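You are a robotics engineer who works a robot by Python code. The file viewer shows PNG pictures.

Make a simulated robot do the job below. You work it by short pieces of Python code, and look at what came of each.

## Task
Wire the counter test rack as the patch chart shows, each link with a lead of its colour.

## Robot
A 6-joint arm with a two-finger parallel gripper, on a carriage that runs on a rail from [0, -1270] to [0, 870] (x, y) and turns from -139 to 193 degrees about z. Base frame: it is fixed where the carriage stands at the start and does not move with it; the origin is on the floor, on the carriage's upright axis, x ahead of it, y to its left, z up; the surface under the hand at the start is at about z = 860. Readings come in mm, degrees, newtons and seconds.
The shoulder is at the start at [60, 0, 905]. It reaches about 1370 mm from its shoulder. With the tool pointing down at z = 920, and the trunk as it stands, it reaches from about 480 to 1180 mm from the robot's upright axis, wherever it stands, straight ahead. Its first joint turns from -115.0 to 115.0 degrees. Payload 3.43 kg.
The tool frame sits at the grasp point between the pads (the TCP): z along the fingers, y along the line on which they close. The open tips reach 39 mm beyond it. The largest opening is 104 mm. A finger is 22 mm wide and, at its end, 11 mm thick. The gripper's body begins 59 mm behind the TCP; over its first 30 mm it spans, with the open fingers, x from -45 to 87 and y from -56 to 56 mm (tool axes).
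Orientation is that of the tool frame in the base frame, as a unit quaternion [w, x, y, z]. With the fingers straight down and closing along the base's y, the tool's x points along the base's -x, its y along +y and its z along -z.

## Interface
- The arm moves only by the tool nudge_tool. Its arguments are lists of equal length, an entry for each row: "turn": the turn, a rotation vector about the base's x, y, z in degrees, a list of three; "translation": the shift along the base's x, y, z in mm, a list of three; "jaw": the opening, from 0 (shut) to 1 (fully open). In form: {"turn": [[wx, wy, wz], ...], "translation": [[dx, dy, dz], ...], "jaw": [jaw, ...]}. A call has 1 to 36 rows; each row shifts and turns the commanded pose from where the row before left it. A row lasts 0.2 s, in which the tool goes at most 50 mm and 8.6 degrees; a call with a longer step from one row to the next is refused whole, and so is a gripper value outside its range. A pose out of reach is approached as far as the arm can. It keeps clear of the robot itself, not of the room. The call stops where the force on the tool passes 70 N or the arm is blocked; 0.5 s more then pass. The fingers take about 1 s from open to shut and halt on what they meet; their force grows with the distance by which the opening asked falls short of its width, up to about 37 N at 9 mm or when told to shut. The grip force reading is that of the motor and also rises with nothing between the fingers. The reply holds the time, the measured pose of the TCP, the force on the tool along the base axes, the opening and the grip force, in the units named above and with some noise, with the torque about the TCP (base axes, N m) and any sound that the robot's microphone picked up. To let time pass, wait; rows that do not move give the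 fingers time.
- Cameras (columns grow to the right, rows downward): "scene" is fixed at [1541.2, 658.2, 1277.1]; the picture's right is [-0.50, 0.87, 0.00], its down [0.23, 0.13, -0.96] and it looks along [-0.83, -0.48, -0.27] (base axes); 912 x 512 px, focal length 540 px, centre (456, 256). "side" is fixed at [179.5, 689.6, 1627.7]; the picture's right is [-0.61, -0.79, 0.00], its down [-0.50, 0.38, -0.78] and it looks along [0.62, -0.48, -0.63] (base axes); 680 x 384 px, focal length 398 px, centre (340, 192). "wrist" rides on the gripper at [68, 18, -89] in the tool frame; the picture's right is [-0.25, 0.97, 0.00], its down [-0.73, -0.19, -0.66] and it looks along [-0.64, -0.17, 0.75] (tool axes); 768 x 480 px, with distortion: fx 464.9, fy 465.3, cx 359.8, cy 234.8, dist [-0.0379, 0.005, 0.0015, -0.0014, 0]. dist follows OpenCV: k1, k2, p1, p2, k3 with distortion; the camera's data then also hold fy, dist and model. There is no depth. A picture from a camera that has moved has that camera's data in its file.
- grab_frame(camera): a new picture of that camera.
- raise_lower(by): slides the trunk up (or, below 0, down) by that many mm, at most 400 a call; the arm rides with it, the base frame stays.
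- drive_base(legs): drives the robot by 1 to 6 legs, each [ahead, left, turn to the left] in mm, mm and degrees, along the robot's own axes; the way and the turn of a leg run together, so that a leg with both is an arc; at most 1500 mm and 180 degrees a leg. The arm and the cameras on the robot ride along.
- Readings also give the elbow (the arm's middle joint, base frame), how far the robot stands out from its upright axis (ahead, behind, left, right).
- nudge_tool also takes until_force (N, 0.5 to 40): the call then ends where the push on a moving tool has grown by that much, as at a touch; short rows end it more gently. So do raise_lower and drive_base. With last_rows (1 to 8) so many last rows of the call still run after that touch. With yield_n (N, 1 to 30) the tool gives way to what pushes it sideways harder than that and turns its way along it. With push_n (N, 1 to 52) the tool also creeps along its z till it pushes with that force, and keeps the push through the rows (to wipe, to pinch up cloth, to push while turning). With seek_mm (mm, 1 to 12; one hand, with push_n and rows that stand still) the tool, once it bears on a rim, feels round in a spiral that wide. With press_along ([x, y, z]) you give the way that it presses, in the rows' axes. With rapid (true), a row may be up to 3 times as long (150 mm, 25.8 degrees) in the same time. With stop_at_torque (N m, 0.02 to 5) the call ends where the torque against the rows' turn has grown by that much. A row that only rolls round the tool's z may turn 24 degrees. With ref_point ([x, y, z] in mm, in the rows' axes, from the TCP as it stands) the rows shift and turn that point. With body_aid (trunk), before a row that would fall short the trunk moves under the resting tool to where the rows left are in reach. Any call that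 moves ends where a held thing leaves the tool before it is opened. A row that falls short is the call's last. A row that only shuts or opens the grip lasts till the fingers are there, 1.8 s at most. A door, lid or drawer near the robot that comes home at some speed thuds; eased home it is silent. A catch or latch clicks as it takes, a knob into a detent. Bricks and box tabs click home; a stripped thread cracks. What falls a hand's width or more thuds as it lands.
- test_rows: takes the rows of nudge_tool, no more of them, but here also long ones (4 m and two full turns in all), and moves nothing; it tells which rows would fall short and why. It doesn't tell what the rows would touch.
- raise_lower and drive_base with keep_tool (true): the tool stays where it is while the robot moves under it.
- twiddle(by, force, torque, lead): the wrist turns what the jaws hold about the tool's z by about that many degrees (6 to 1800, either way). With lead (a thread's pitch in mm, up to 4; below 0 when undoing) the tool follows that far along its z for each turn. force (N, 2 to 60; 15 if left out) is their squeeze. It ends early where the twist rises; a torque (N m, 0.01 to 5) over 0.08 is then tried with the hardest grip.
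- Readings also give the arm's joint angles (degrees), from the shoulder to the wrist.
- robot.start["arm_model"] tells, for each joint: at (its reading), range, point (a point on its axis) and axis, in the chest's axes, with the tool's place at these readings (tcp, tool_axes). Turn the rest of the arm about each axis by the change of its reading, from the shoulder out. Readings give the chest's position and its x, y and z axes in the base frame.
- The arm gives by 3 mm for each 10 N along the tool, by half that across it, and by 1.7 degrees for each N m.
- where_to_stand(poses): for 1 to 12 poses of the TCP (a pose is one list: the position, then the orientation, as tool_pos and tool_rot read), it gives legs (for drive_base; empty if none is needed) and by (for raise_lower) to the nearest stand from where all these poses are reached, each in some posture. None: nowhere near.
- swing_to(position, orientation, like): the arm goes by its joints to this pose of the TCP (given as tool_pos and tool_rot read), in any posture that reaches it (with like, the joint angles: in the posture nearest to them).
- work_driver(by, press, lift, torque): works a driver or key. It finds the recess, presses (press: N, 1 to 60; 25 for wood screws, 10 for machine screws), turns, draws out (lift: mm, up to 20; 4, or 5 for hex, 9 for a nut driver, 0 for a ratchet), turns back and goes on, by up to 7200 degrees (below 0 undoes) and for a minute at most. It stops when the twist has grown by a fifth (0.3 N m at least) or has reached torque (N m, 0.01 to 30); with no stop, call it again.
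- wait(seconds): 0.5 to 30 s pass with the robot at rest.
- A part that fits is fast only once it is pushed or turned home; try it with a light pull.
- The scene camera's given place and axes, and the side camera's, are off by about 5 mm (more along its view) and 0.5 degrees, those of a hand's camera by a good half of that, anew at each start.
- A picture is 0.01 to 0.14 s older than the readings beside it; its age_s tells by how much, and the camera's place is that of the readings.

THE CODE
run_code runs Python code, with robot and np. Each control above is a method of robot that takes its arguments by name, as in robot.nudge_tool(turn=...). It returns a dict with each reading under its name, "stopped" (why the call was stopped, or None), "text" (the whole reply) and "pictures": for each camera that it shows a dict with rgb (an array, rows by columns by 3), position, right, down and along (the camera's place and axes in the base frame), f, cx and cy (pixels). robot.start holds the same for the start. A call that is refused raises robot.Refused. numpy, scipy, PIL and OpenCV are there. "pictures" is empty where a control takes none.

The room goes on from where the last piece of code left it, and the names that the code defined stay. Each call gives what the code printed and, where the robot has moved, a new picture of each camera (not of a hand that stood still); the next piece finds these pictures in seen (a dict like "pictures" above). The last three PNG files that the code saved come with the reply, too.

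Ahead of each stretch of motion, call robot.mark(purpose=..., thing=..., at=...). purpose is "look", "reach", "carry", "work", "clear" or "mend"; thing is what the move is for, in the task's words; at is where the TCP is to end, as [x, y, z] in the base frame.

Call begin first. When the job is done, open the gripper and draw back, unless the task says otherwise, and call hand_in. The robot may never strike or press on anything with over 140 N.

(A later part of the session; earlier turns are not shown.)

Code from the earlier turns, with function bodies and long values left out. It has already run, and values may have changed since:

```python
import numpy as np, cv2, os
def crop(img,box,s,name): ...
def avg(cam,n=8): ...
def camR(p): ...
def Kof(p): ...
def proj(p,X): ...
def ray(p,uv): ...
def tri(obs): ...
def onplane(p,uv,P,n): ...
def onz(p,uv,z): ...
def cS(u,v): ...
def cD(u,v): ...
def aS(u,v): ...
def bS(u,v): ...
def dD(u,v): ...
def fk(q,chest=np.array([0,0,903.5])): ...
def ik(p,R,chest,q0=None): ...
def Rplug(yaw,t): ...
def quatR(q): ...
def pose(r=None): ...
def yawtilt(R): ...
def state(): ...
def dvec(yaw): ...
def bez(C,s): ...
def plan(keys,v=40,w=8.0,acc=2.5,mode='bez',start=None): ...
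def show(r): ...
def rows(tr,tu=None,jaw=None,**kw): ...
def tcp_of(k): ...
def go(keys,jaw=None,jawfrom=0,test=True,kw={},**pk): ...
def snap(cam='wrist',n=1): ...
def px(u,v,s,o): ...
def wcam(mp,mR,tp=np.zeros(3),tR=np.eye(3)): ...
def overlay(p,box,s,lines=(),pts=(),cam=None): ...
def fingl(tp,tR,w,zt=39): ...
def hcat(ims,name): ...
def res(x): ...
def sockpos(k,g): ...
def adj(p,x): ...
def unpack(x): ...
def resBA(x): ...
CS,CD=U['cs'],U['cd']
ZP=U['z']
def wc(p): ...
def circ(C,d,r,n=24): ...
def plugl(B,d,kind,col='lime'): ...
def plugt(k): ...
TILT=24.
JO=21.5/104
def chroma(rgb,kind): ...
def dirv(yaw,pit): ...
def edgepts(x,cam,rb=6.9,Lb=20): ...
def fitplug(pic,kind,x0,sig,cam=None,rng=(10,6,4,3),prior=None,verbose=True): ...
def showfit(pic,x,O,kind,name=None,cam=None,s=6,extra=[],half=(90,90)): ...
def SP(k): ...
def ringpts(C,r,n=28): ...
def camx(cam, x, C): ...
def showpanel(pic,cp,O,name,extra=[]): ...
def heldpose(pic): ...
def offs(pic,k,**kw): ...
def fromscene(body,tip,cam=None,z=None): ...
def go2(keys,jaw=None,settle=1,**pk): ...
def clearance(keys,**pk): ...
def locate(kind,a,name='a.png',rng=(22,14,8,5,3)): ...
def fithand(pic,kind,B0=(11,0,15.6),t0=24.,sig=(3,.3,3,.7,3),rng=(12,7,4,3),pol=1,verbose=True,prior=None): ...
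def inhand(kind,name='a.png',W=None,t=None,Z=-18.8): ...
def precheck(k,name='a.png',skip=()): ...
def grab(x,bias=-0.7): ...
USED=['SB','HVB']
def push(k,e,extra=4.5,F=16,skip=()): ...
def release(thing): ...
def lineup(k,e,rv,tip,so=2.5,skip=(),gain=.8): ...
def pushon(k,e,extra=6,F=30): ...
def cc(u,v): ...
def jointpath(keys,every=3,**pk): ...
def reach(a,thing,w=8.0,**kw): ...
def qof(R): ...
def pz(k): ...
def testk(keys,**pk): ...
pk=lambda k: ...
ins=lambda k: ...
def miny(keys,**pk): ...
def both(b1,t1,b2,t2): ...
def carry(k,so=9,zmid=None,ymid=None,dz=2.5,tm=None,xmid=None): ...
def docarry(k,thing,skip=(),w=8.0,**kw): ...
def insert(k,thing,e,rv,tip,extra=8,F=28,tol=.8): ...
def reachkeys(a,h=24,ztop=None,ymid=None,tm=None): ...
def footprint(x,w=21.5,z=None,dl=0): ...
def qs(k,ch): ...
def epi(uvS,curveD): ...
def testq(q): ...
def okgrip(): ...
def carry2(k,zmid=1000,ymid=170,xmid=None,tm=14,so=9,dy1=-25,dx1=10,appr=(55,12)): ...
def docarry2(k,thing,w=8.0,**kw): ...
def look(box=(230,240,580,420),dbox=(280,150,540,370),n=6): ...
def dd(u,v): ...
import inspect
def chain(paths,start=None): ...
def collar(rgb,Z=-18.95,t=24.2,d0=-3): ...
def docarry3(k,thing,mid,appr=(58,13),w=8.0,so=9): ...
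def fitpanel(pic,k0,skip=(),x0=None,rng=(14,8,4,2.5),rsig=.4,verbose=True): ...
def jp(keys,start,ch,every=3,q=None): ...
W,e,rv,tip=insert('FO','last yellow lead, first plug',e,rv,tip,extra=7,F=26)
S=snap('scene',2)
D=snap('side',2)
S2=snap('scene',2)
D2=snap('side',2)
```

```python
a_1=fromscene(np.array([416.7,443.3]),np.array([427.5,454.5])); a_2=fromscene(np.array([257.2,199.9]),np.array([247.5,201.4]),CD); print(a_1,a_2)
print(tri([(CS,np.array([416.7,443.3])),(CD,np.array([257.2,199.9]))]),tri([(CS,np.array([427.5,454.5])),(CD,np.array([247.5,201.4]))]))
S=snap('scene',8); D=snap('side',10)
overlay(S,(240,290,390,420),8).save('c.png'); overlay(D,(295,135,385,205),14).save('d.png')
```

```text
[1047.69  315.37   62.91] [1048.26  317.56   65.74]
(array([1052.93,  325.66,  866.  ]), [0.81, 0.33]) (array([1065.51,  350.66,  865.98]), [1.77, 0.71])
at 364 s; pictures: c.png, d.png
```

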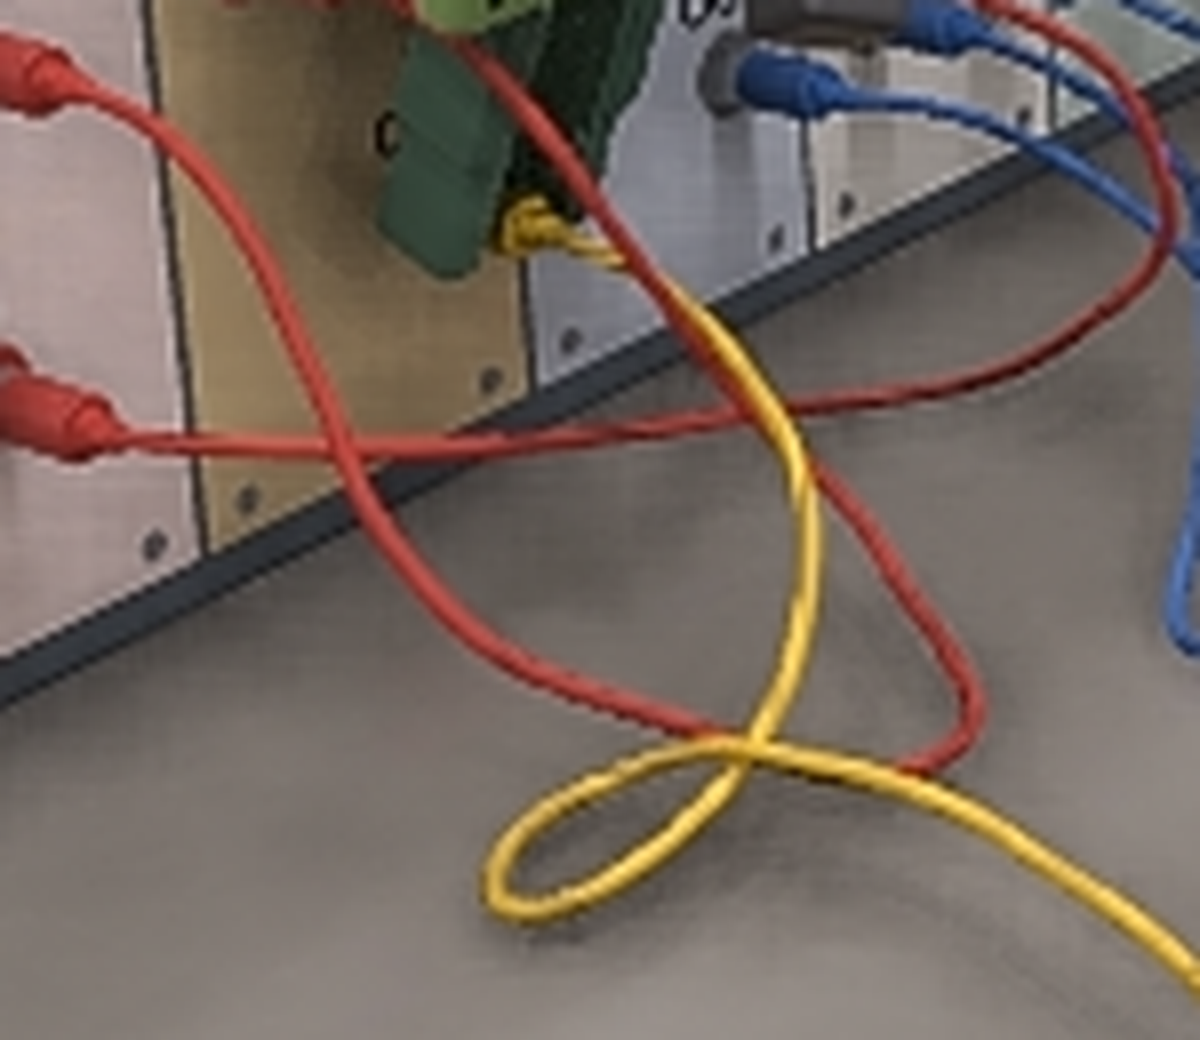

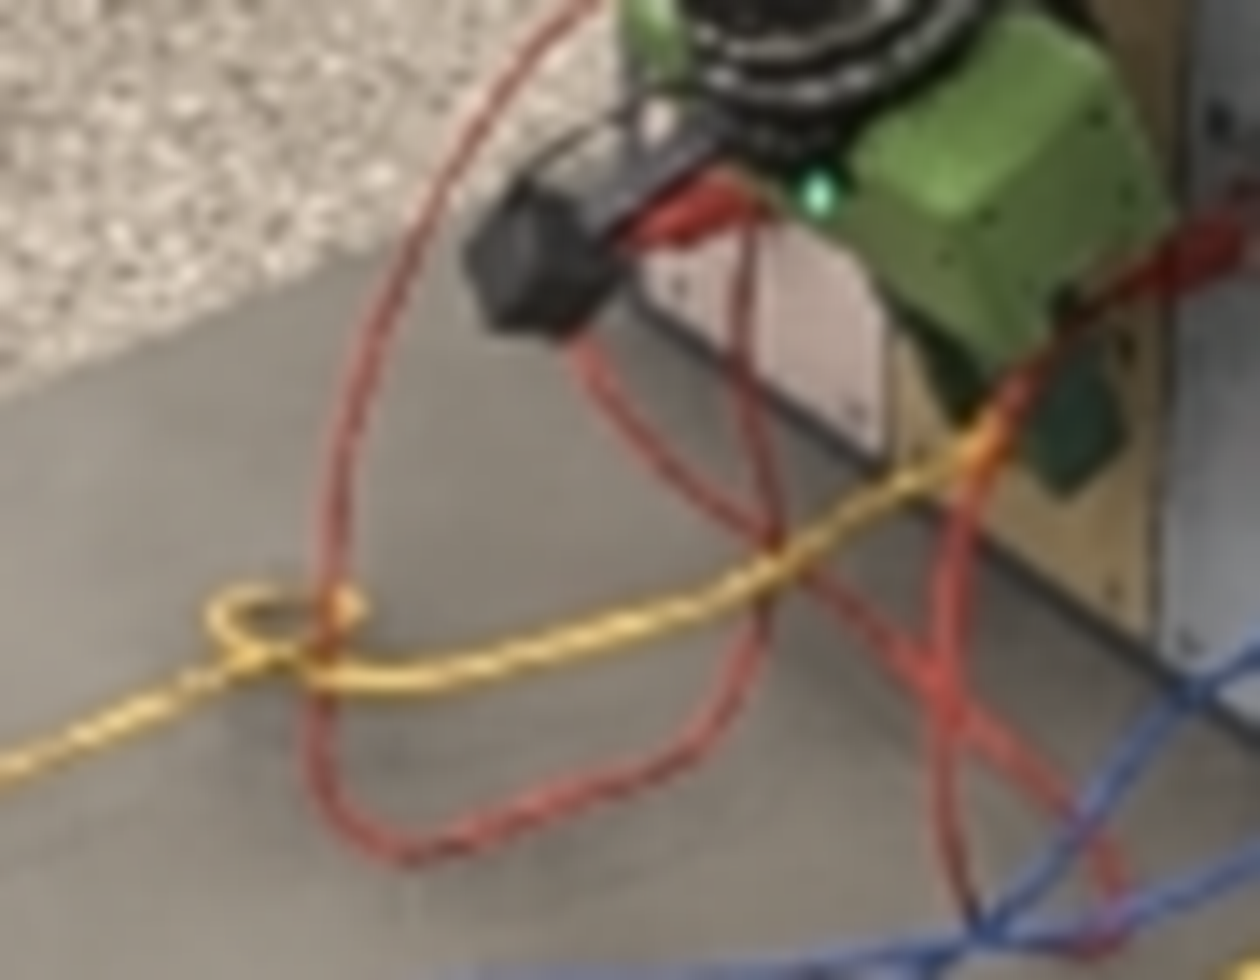

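```python
a=np.array([1048,316.4,64.]); g=state(); e_=reachkeys(a)[-1]
k1=[np.r_[g[0]-2,g[1]+22,g[2]+90,g[3],24],np.r_[922,130,1065,-72,14],np.r_[1010,300,1030,35,14],np.r_[e_[0]-4,e_[1]-8,950,a[2],24],e_]
print(miny(k1).round(0)); jointpath(k1,every=2)
robot.mark(purpose='reach',thing='last yellow lead, second plug',at=tcp_of([a[0],a[1],ZP,a[2],TILT]))
r=go2(k1); assert r is not None
W,x=locate('Y',a,rng=(30,18,10,5,3))
overlay(W,(200,0,560,260),3.5,footprint(x),cam=wc(W)).save('b.png')
```

```text
[-10.  -8.   0.  22.  42.  58.  72.  86.  97. 108. 119. 131. 140. 146. 150. 154. 157. 160. 162. 163. 163. 163. 161. 161. 162.]
0 [924.  13. 927.] -90.0 [  6.  39.  87. -30.  55. 102.] 0.0 wrist [ 925.   97. 1141.]
2 [923.  24. 955.] -89.0 [  5.  38.  86. -28.  57. 100.] 0.0 wrist [ 923.  106. 1170.]
4 [ 929.   71. 1002.] -76.0 [  3.  35.  85. -24.  56.  86.] 0.0 wrist [ 913.  141. 1221.]
6 [ 939.  109. 1018.] -61.0 [  1.  34.  85. -21.  53.  71.] 0.0 wrist [ 907.  167. 1238.]
8 [ 950.  142. 1023.] -46.0 [  0.  33.  85. -17.  50.  55.] 0.0 wrist [ 907.  187. 1244.]
10 [ 961.  172. 1022.] -30.0 [ -1.  34.  85. -13.  47.  39.] 0.0 wrist [ 909.  203. 1244.]
12 [ 973.  200. 1018.] -15.0 [-2. 34. 84. -7. 45. 21.] 0.0 wrist [ 916.  215. 1240.]
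14 [ 985.  225. 1011.] 0.0 [-2. 35. 83. -1. 44.  3.] 0.0 wrist [ 925.  225. 1232.]
16 [998. 249. 999.] 15.0 [ -3.  37.  81.   6.  44. -16.] 0.0 wrist [ 938.  232. 1220.]
18 [1012.  270.  984.] 31.0 [ -3.  39.  80.  13.  45. -35.] 0.0 wrist [ 955.  237. 1204.]
20 [1026.  290.  961.] 46.0 [ -3.  41.  77.  19.  47. -54.] 0.0 wrist [ 976.  238. 1179.]
22 [1041.  307.  920.] 61.0 [ -3.  45.  75.  26.  50. -73.] 0.0 wrist [1002.  236. 1135.]
24 [1046.  312.  890.] 64.0 [ -3.  47.  75.  28.  49. -78.] 0.0 wrist [1009.  237. 1104.]
24 rows; test: every row is in reach
t 369.5 stopped None G [1044.97  312.93  890.57   63.85   24.12] F [0.0, 0.3, 0.1] M [0.02, -0.01, 0.0] grip 21.4 0.0
    ["joints allow a turn about the tool's z of: [250.0, -90.0]"]
fit [1047.78  315.85  867.33   62.52    1.4 ] sd [0.26 0.38 0.4  0.25 0.36] n 52 of 52 med res 0.235
at 370 s; pictures: scene, wrist, side, a.png, b.png
```

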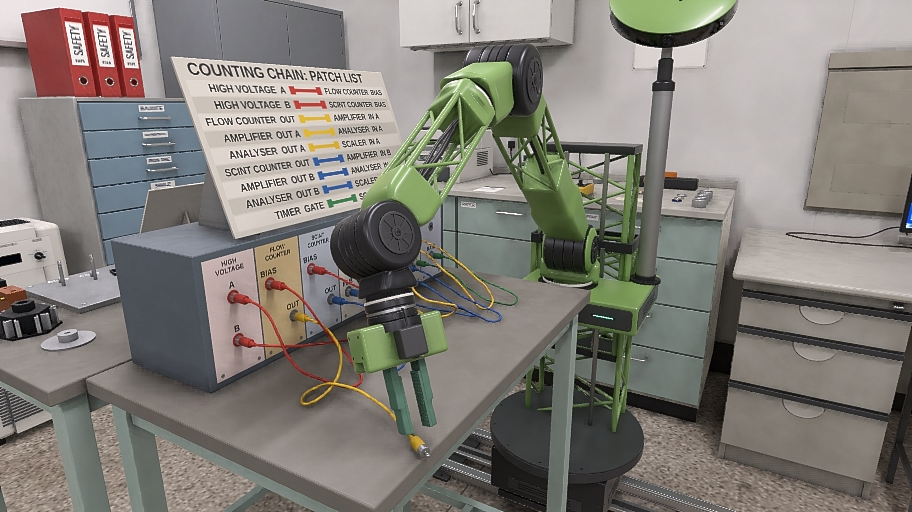

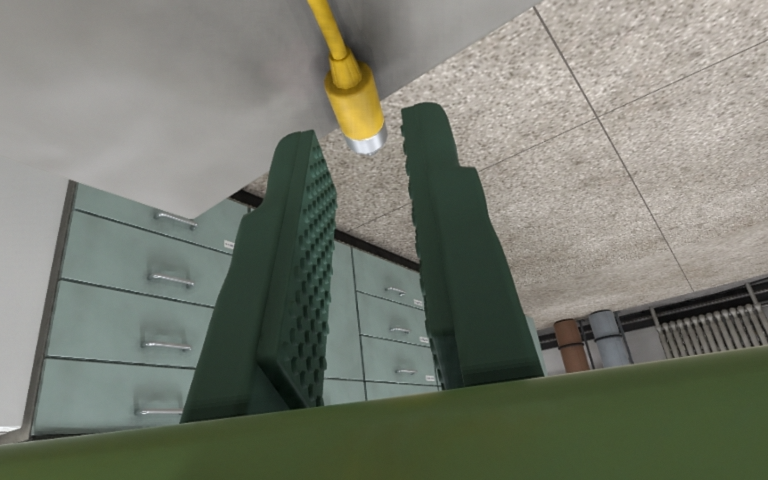

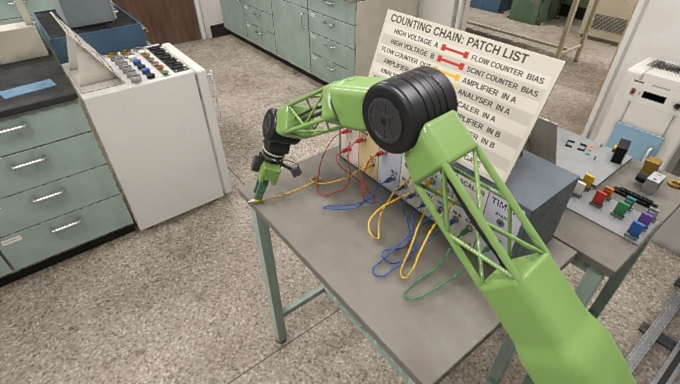

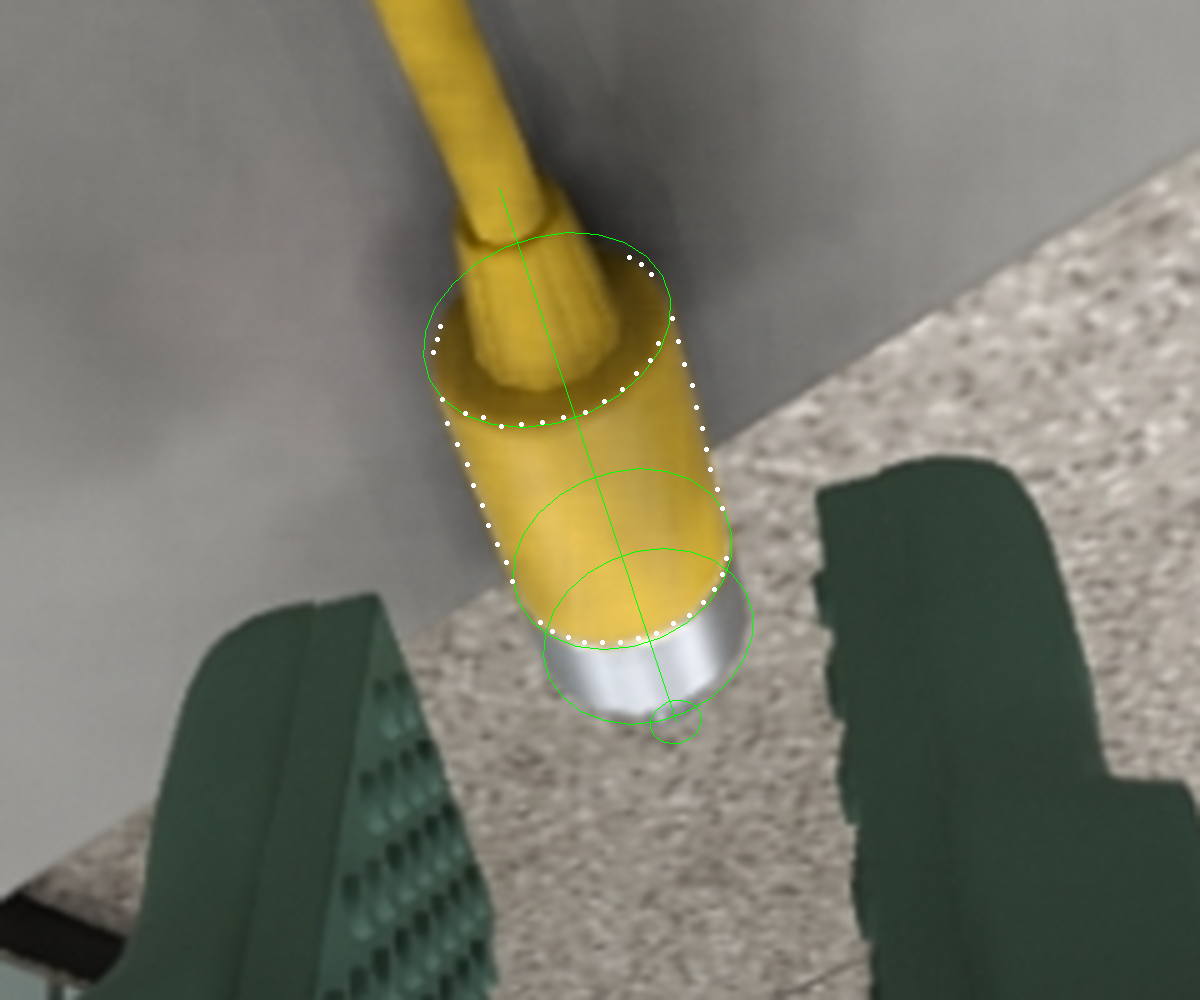

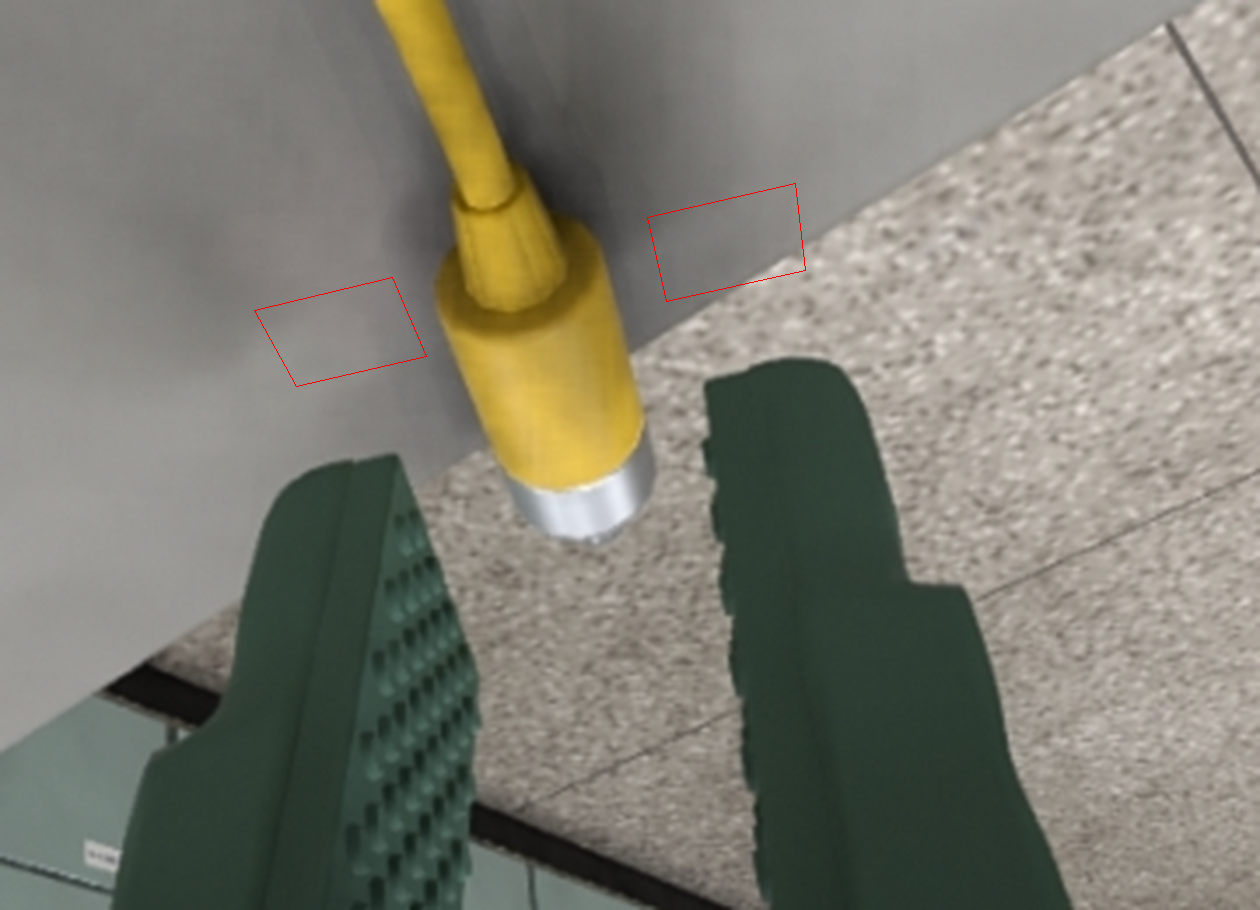

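```python
r=grab(x,bias=-0.9); W=inhand('Y'); assert okgrip()
mid=[[1030,305,975,60,24],[880,275,1050,0,14],[790,175,1045,-80,18]]
e_=carry('AIA')[-1]; ks=[np.array(m,float) for m in mid]+[e_+[0,52,14,0,0],e_]; jointpath(ks,every=2)
W,e,rv,tip=docarry3('AIA','last yellow lead, second plug',mid,appr=(52,14))
```

```text
t 372.9 stopped None G [1047.89  314.72  867.37   62.96   24.13] F [0.0, 0.6, 1.9] M [-0.02, 0.01, 0.03] grip 14.0 36.8
    ["joints allow a turn about the tool's z of: [250.0, -90.0]", 'a touch in row 8; it went on from row 11']
hand fit: lat -0.09 d -3.15 Z -19.34 yaw -0.14 t 25.88 sd [0.17 0.66 0.66 0.39 1.15] n 24 res 0.2
hand fit: lat -0.16 d -3.29 Z -18.92 yaw -0.16 t 24.46 sd [0.07 0.29 0.19 0.27 0.39] n 24 res 0.47
[10.52  0.05 16.03] 24.46 -3.09
0 [1048.  315.  867.] 63.0 [ -3.  48.  76.  29.  47. -78.] 0.0 wrist [1009.  240. 1081.]
2 [1039.  311.  897.] 60.0 [ -3.  46.  77.  28.  47. -74.] 0.0 wrist [ 997.  239. 1112.]
4 [1001.  298.  950.] 45.0 [ -4.  40.  83.  22.  42. -56.] 0.0 wrist [ 946.  244. 1166.]
6 [968. 283. 977.] 29.0 [ -4.  35.  88.  14.  38. -35.] 0.0 wrist [ 905.  249. 1196.]
8 [937. 268. 996.] 13.0 [ -4.  32.  92.   5.  36. -12.] 0.0 wrist [ 870.  252. 1216.]
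10 [ 908.  250. 1009.] -3.0 [-5. 29. 95. -4. 36. 10.] 0.0 wrist [ 842.  253. 1230.]
12 [ 882.  230. 1019.] -18.0 [ -5.  27.  98. -12.  38.  31.] 0.0 wrist [ 820.  250. 1239.]
14 [ 856.  207. 1024.] -34.0 [ -4.  26. 100. -18.  41.  51.] 0.0 wrist [ 802.  244. 1244.]
16 [ 833.  180. 1026.] -50.0 [ -3.  25. 101. -23.  44.  69.] 0.0 wrist [ 789.  232. 1246.]
18 [ 811.  147. 1024.] -66.0 [ -2.  24. 103. -26.  48.  85.] 0.0 wrist [ 782.  212. 1243.]
20 [ 791.  100. 1016.] -82.0 [  1.  25. 104. -29.  52.  99.] 0.0 wrist [ 780.  177. 1232.]
22 [782.  40. 999.] -90.0 [  5.  26. 104. -31.  52. 105.] 0.0 wrist [ 782.  125. 1212.]
23 [782.  32. 997.] -90.0 [  6.  26. 104. -32.  52. 105.] 0.0 wrist [ 782.  118. 1210.]
[165. 164. 164. 166. 169. 171. 174. 176. 177. 178. 178. 177. 174. 165. 156. 147. 138. 128. 113.  97.  74.  39.  17.   9.]
23 rows; test: every row is in reach
t 377.9 stopped None G [780.79  32.21 996.35 -90.18  24.42] F [-0.3, -0.3, 0.0] M [0.03, -0.01, 0.02] grip 13.4 37.3
    ['mean force: [0.5, -0.17, -0.31]', "joints allow a turn about the tool's z of: [60.0, -270.0]"]
cmd [781.81  32.27 996.74 -90.    24.46]
panel [-0.65 -0.61  2.67 -0.05 -0.11  0.02] sd [0.04 0.07 0.05] SO:19/0.12 AIA:9/0.21 AIB:14/0.11 AOB:19/0.13 NIA:18/0.12 NOA:19/0.13 NIB:10/0.12 NOB:19/0.12 CIB:6/0.07 s3-:6/0.13 s4-:14/0.12 s4+:14/0.12 s5+:9/0.11
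tip to socket [ 0.49 -9.55  0.58] turn [-0.09  0.    0.2 ]
cam in tool [ 69.18  18.05 -88.2 ]
at 378 s; pictures: scene, wrist, side, a.png, b.png
```

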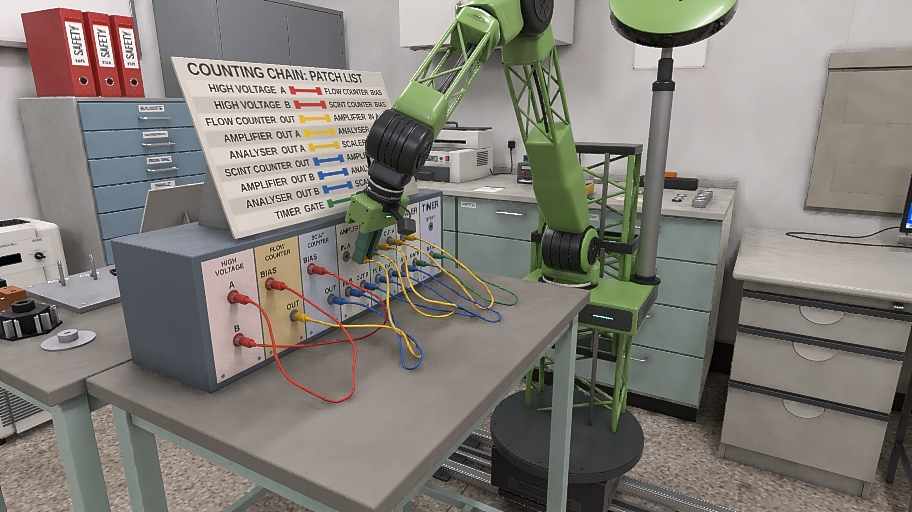

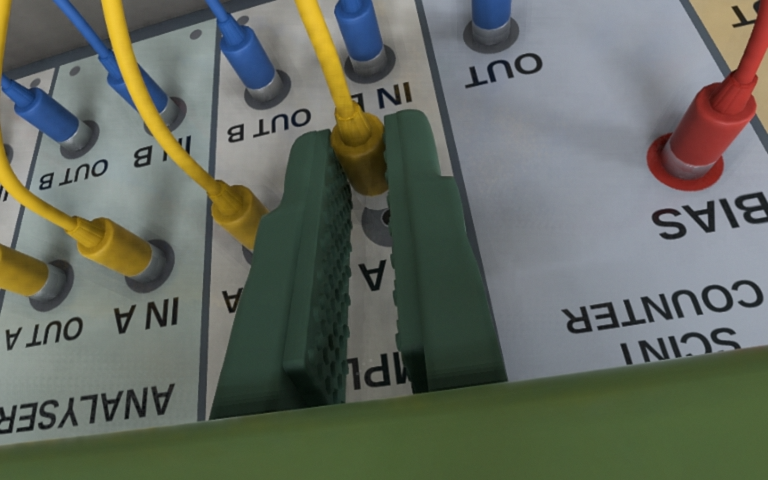

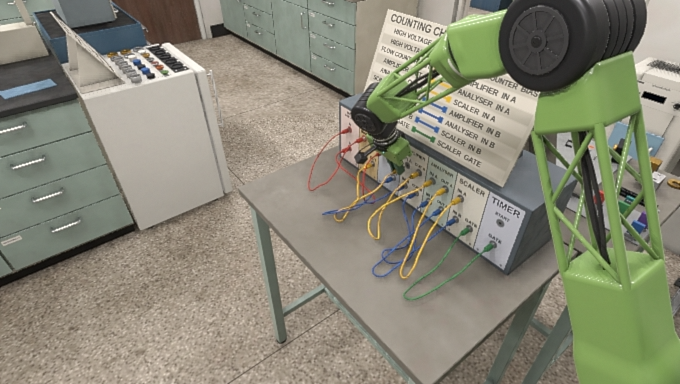

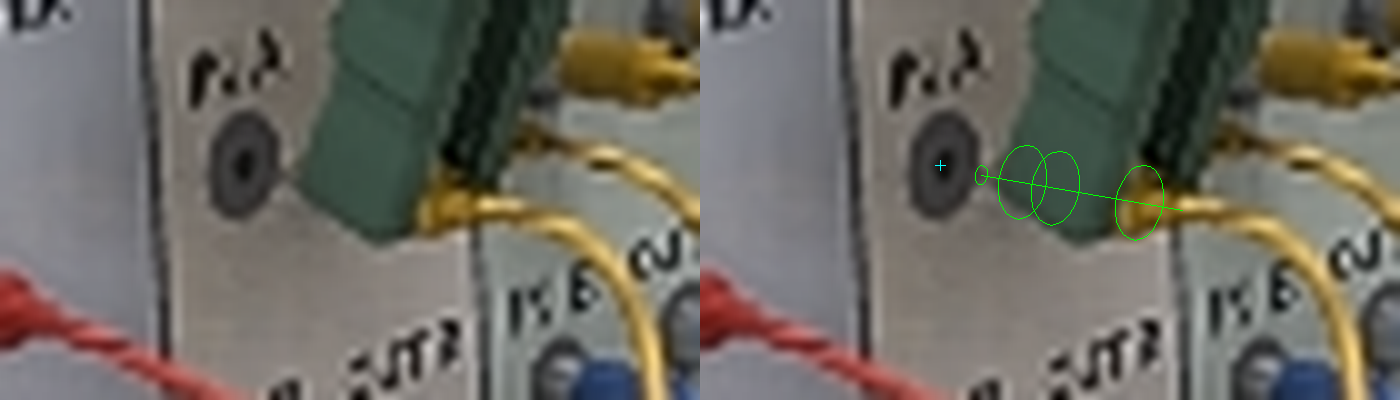

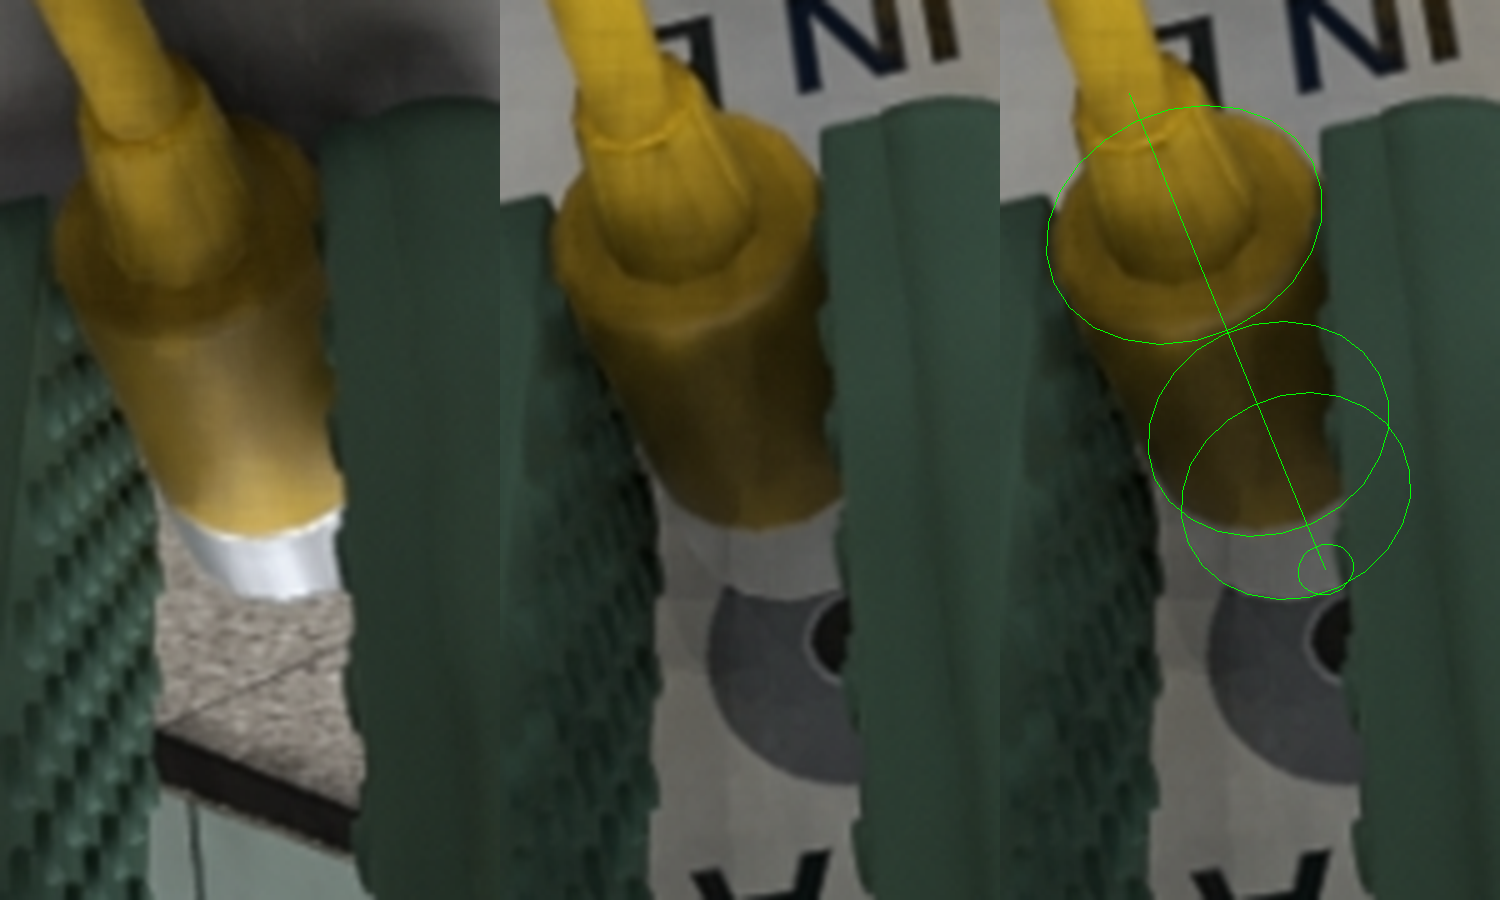

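```python
W,e,rv,tip=insert('AIA','last yellow lead, second plug',e,rv,tip,extra=5.5,F=26,tol=1.0)
```

```text
t 380.1 stopped None G [781.98  14.98 996.   -90.02  23.59] F [2.2, 18.1, -1.4] M [0.4, -0.04, 0.0] grip 13.4 36.7
    ["joints allow a turn about the tool's z of: [70.0, -270.0]", 'heard: snap']
panel [ 0.23  1.6   1.4   0.11 -0.02 -0.08] sd [0.05 0.07 0.06] SO:9/0.12 AIA:5/0.14 AOA:13/0.24 AIB:13/0.13 AOB:19/0.12 NIA:18/0.12 NOA:13/0.13 NIB:10/0.12 NOB:19/0.13 s4-:14/0.14 s4+:6/0.13
tip to socket [0.07 9.88 0.22] turn [-0.76  0.   -0.06]
overshoot 5.619604645581095
at 380 s; pictures: scene, wrist, side, b.png
```

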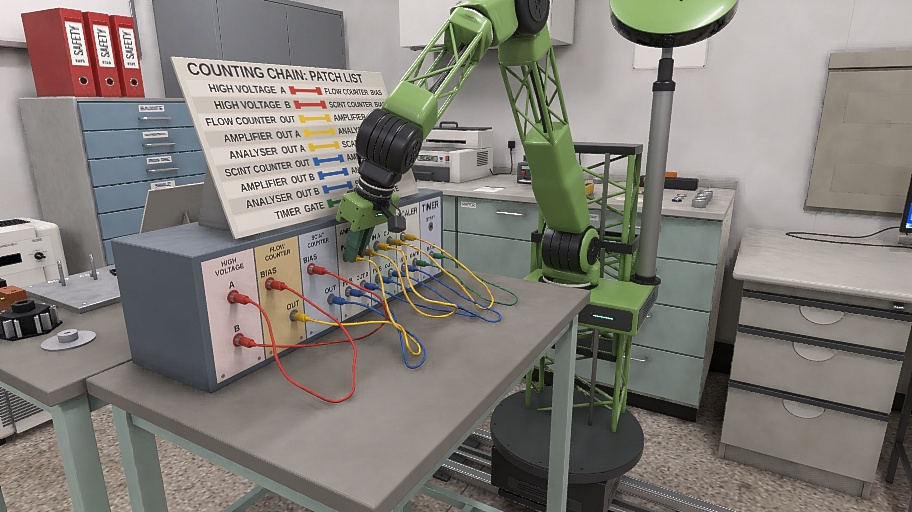

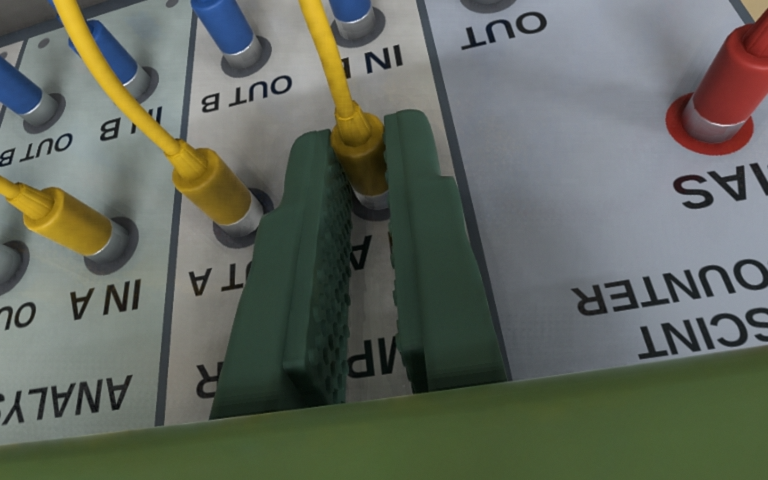

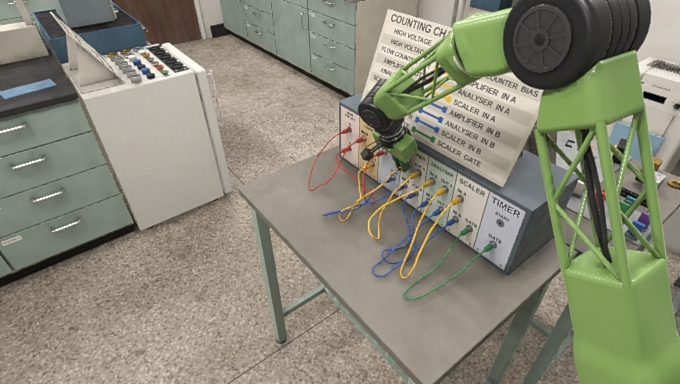

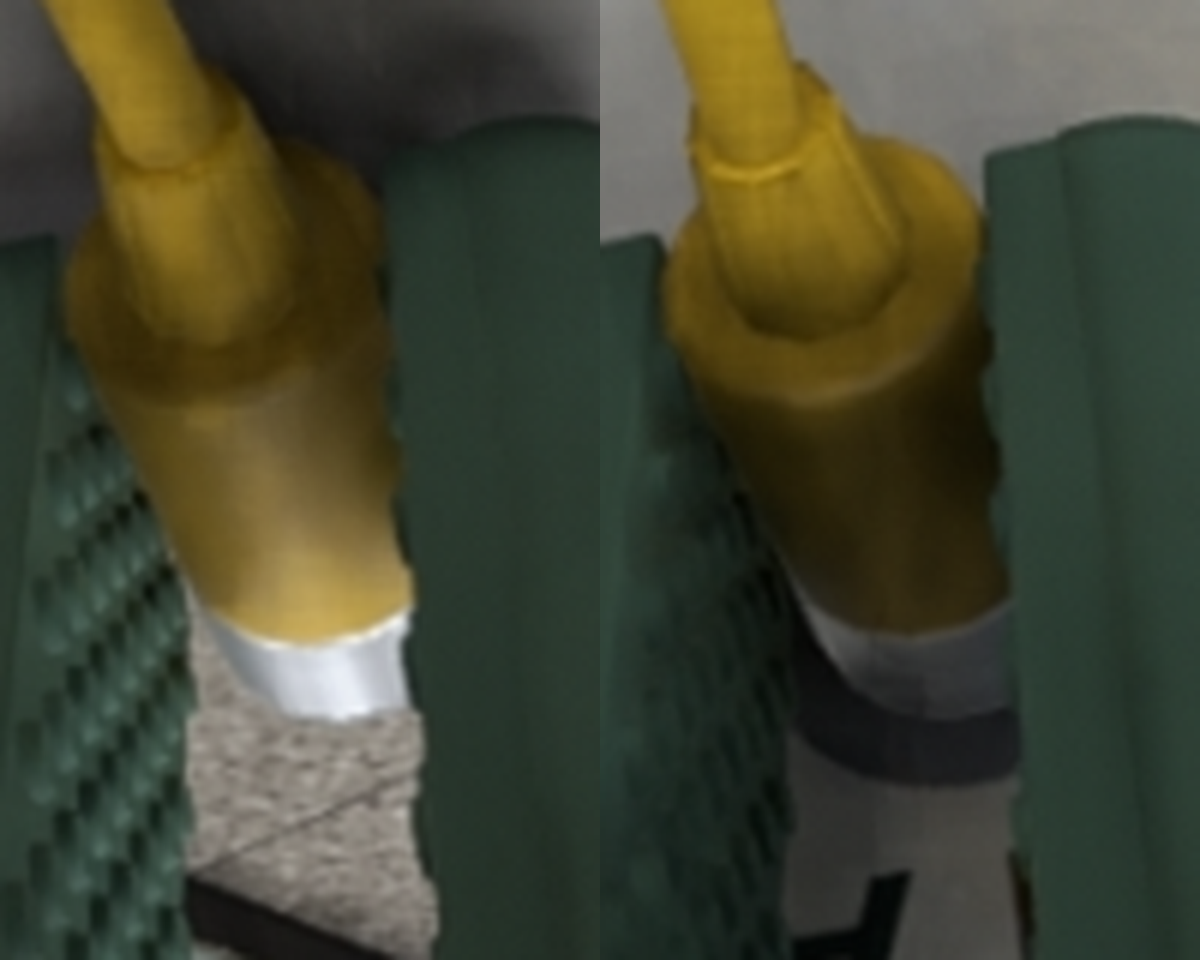

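```python
USED.append('AIA'); r=release('last yellow lead, second plug')
g=state(); ks=[np.r_[g[0],g[1]+22,g[2]+60,-90,24],np.r_[775,120,1075,-90,22],np.r_[765,200,1085,-90,20]]
tr,tu,PP,RR=plan(ks); n=len(tr); j=[JO if PP[i+1][2]-PP[0][2]<35 else 1.0 for i in range(n)]
t=robot.test_rows(turn=tu.tolist(),translation=tr.tolist(),jaw=j)['text']; print(n,t[:300],np.round(j,2))
assert 'every row is in reach' in t
robot.mark(purpose='clear',thing='counter test rack',at=PP[-1].round(1).tolist())
r=rows(tr,tu,j)
S=snap('scene',10); D=snap('side',10)
overlay(S,(195,195,530,410),4.5).save('c.png'); overlay(D,(300,105,530,310),6).save('d.png'); overlay(S,(165,50,425,245),5).save('a.png')
```

```text
t 381.0 stopped None G [781.08  13.47 997.16 -90.03  24.24] F [-0.7, -1.0, -1.0] M [-0.02, -0.02, -0.01] grip 21.6 0.4
    ["joints allow a turn about the tool's z of: [70.0, -270.0]"]
8 every row is in reach [0.21 0.21 1.   1.   1.   1.   1.   1.  ]
t 383.1 stopped None G [ 763.21  200.72 1085.25  -90.43   20.03] F [0.1, -0.2, 0.4] M [0.02, 0.0, 0.02] grip 103.6 0.0
    ["joints allow a turn about the tool's z of: [60.0, -280.0]"]
at 383 s; pictures: scene, wrist, side, c.png, d.png, a.png
```

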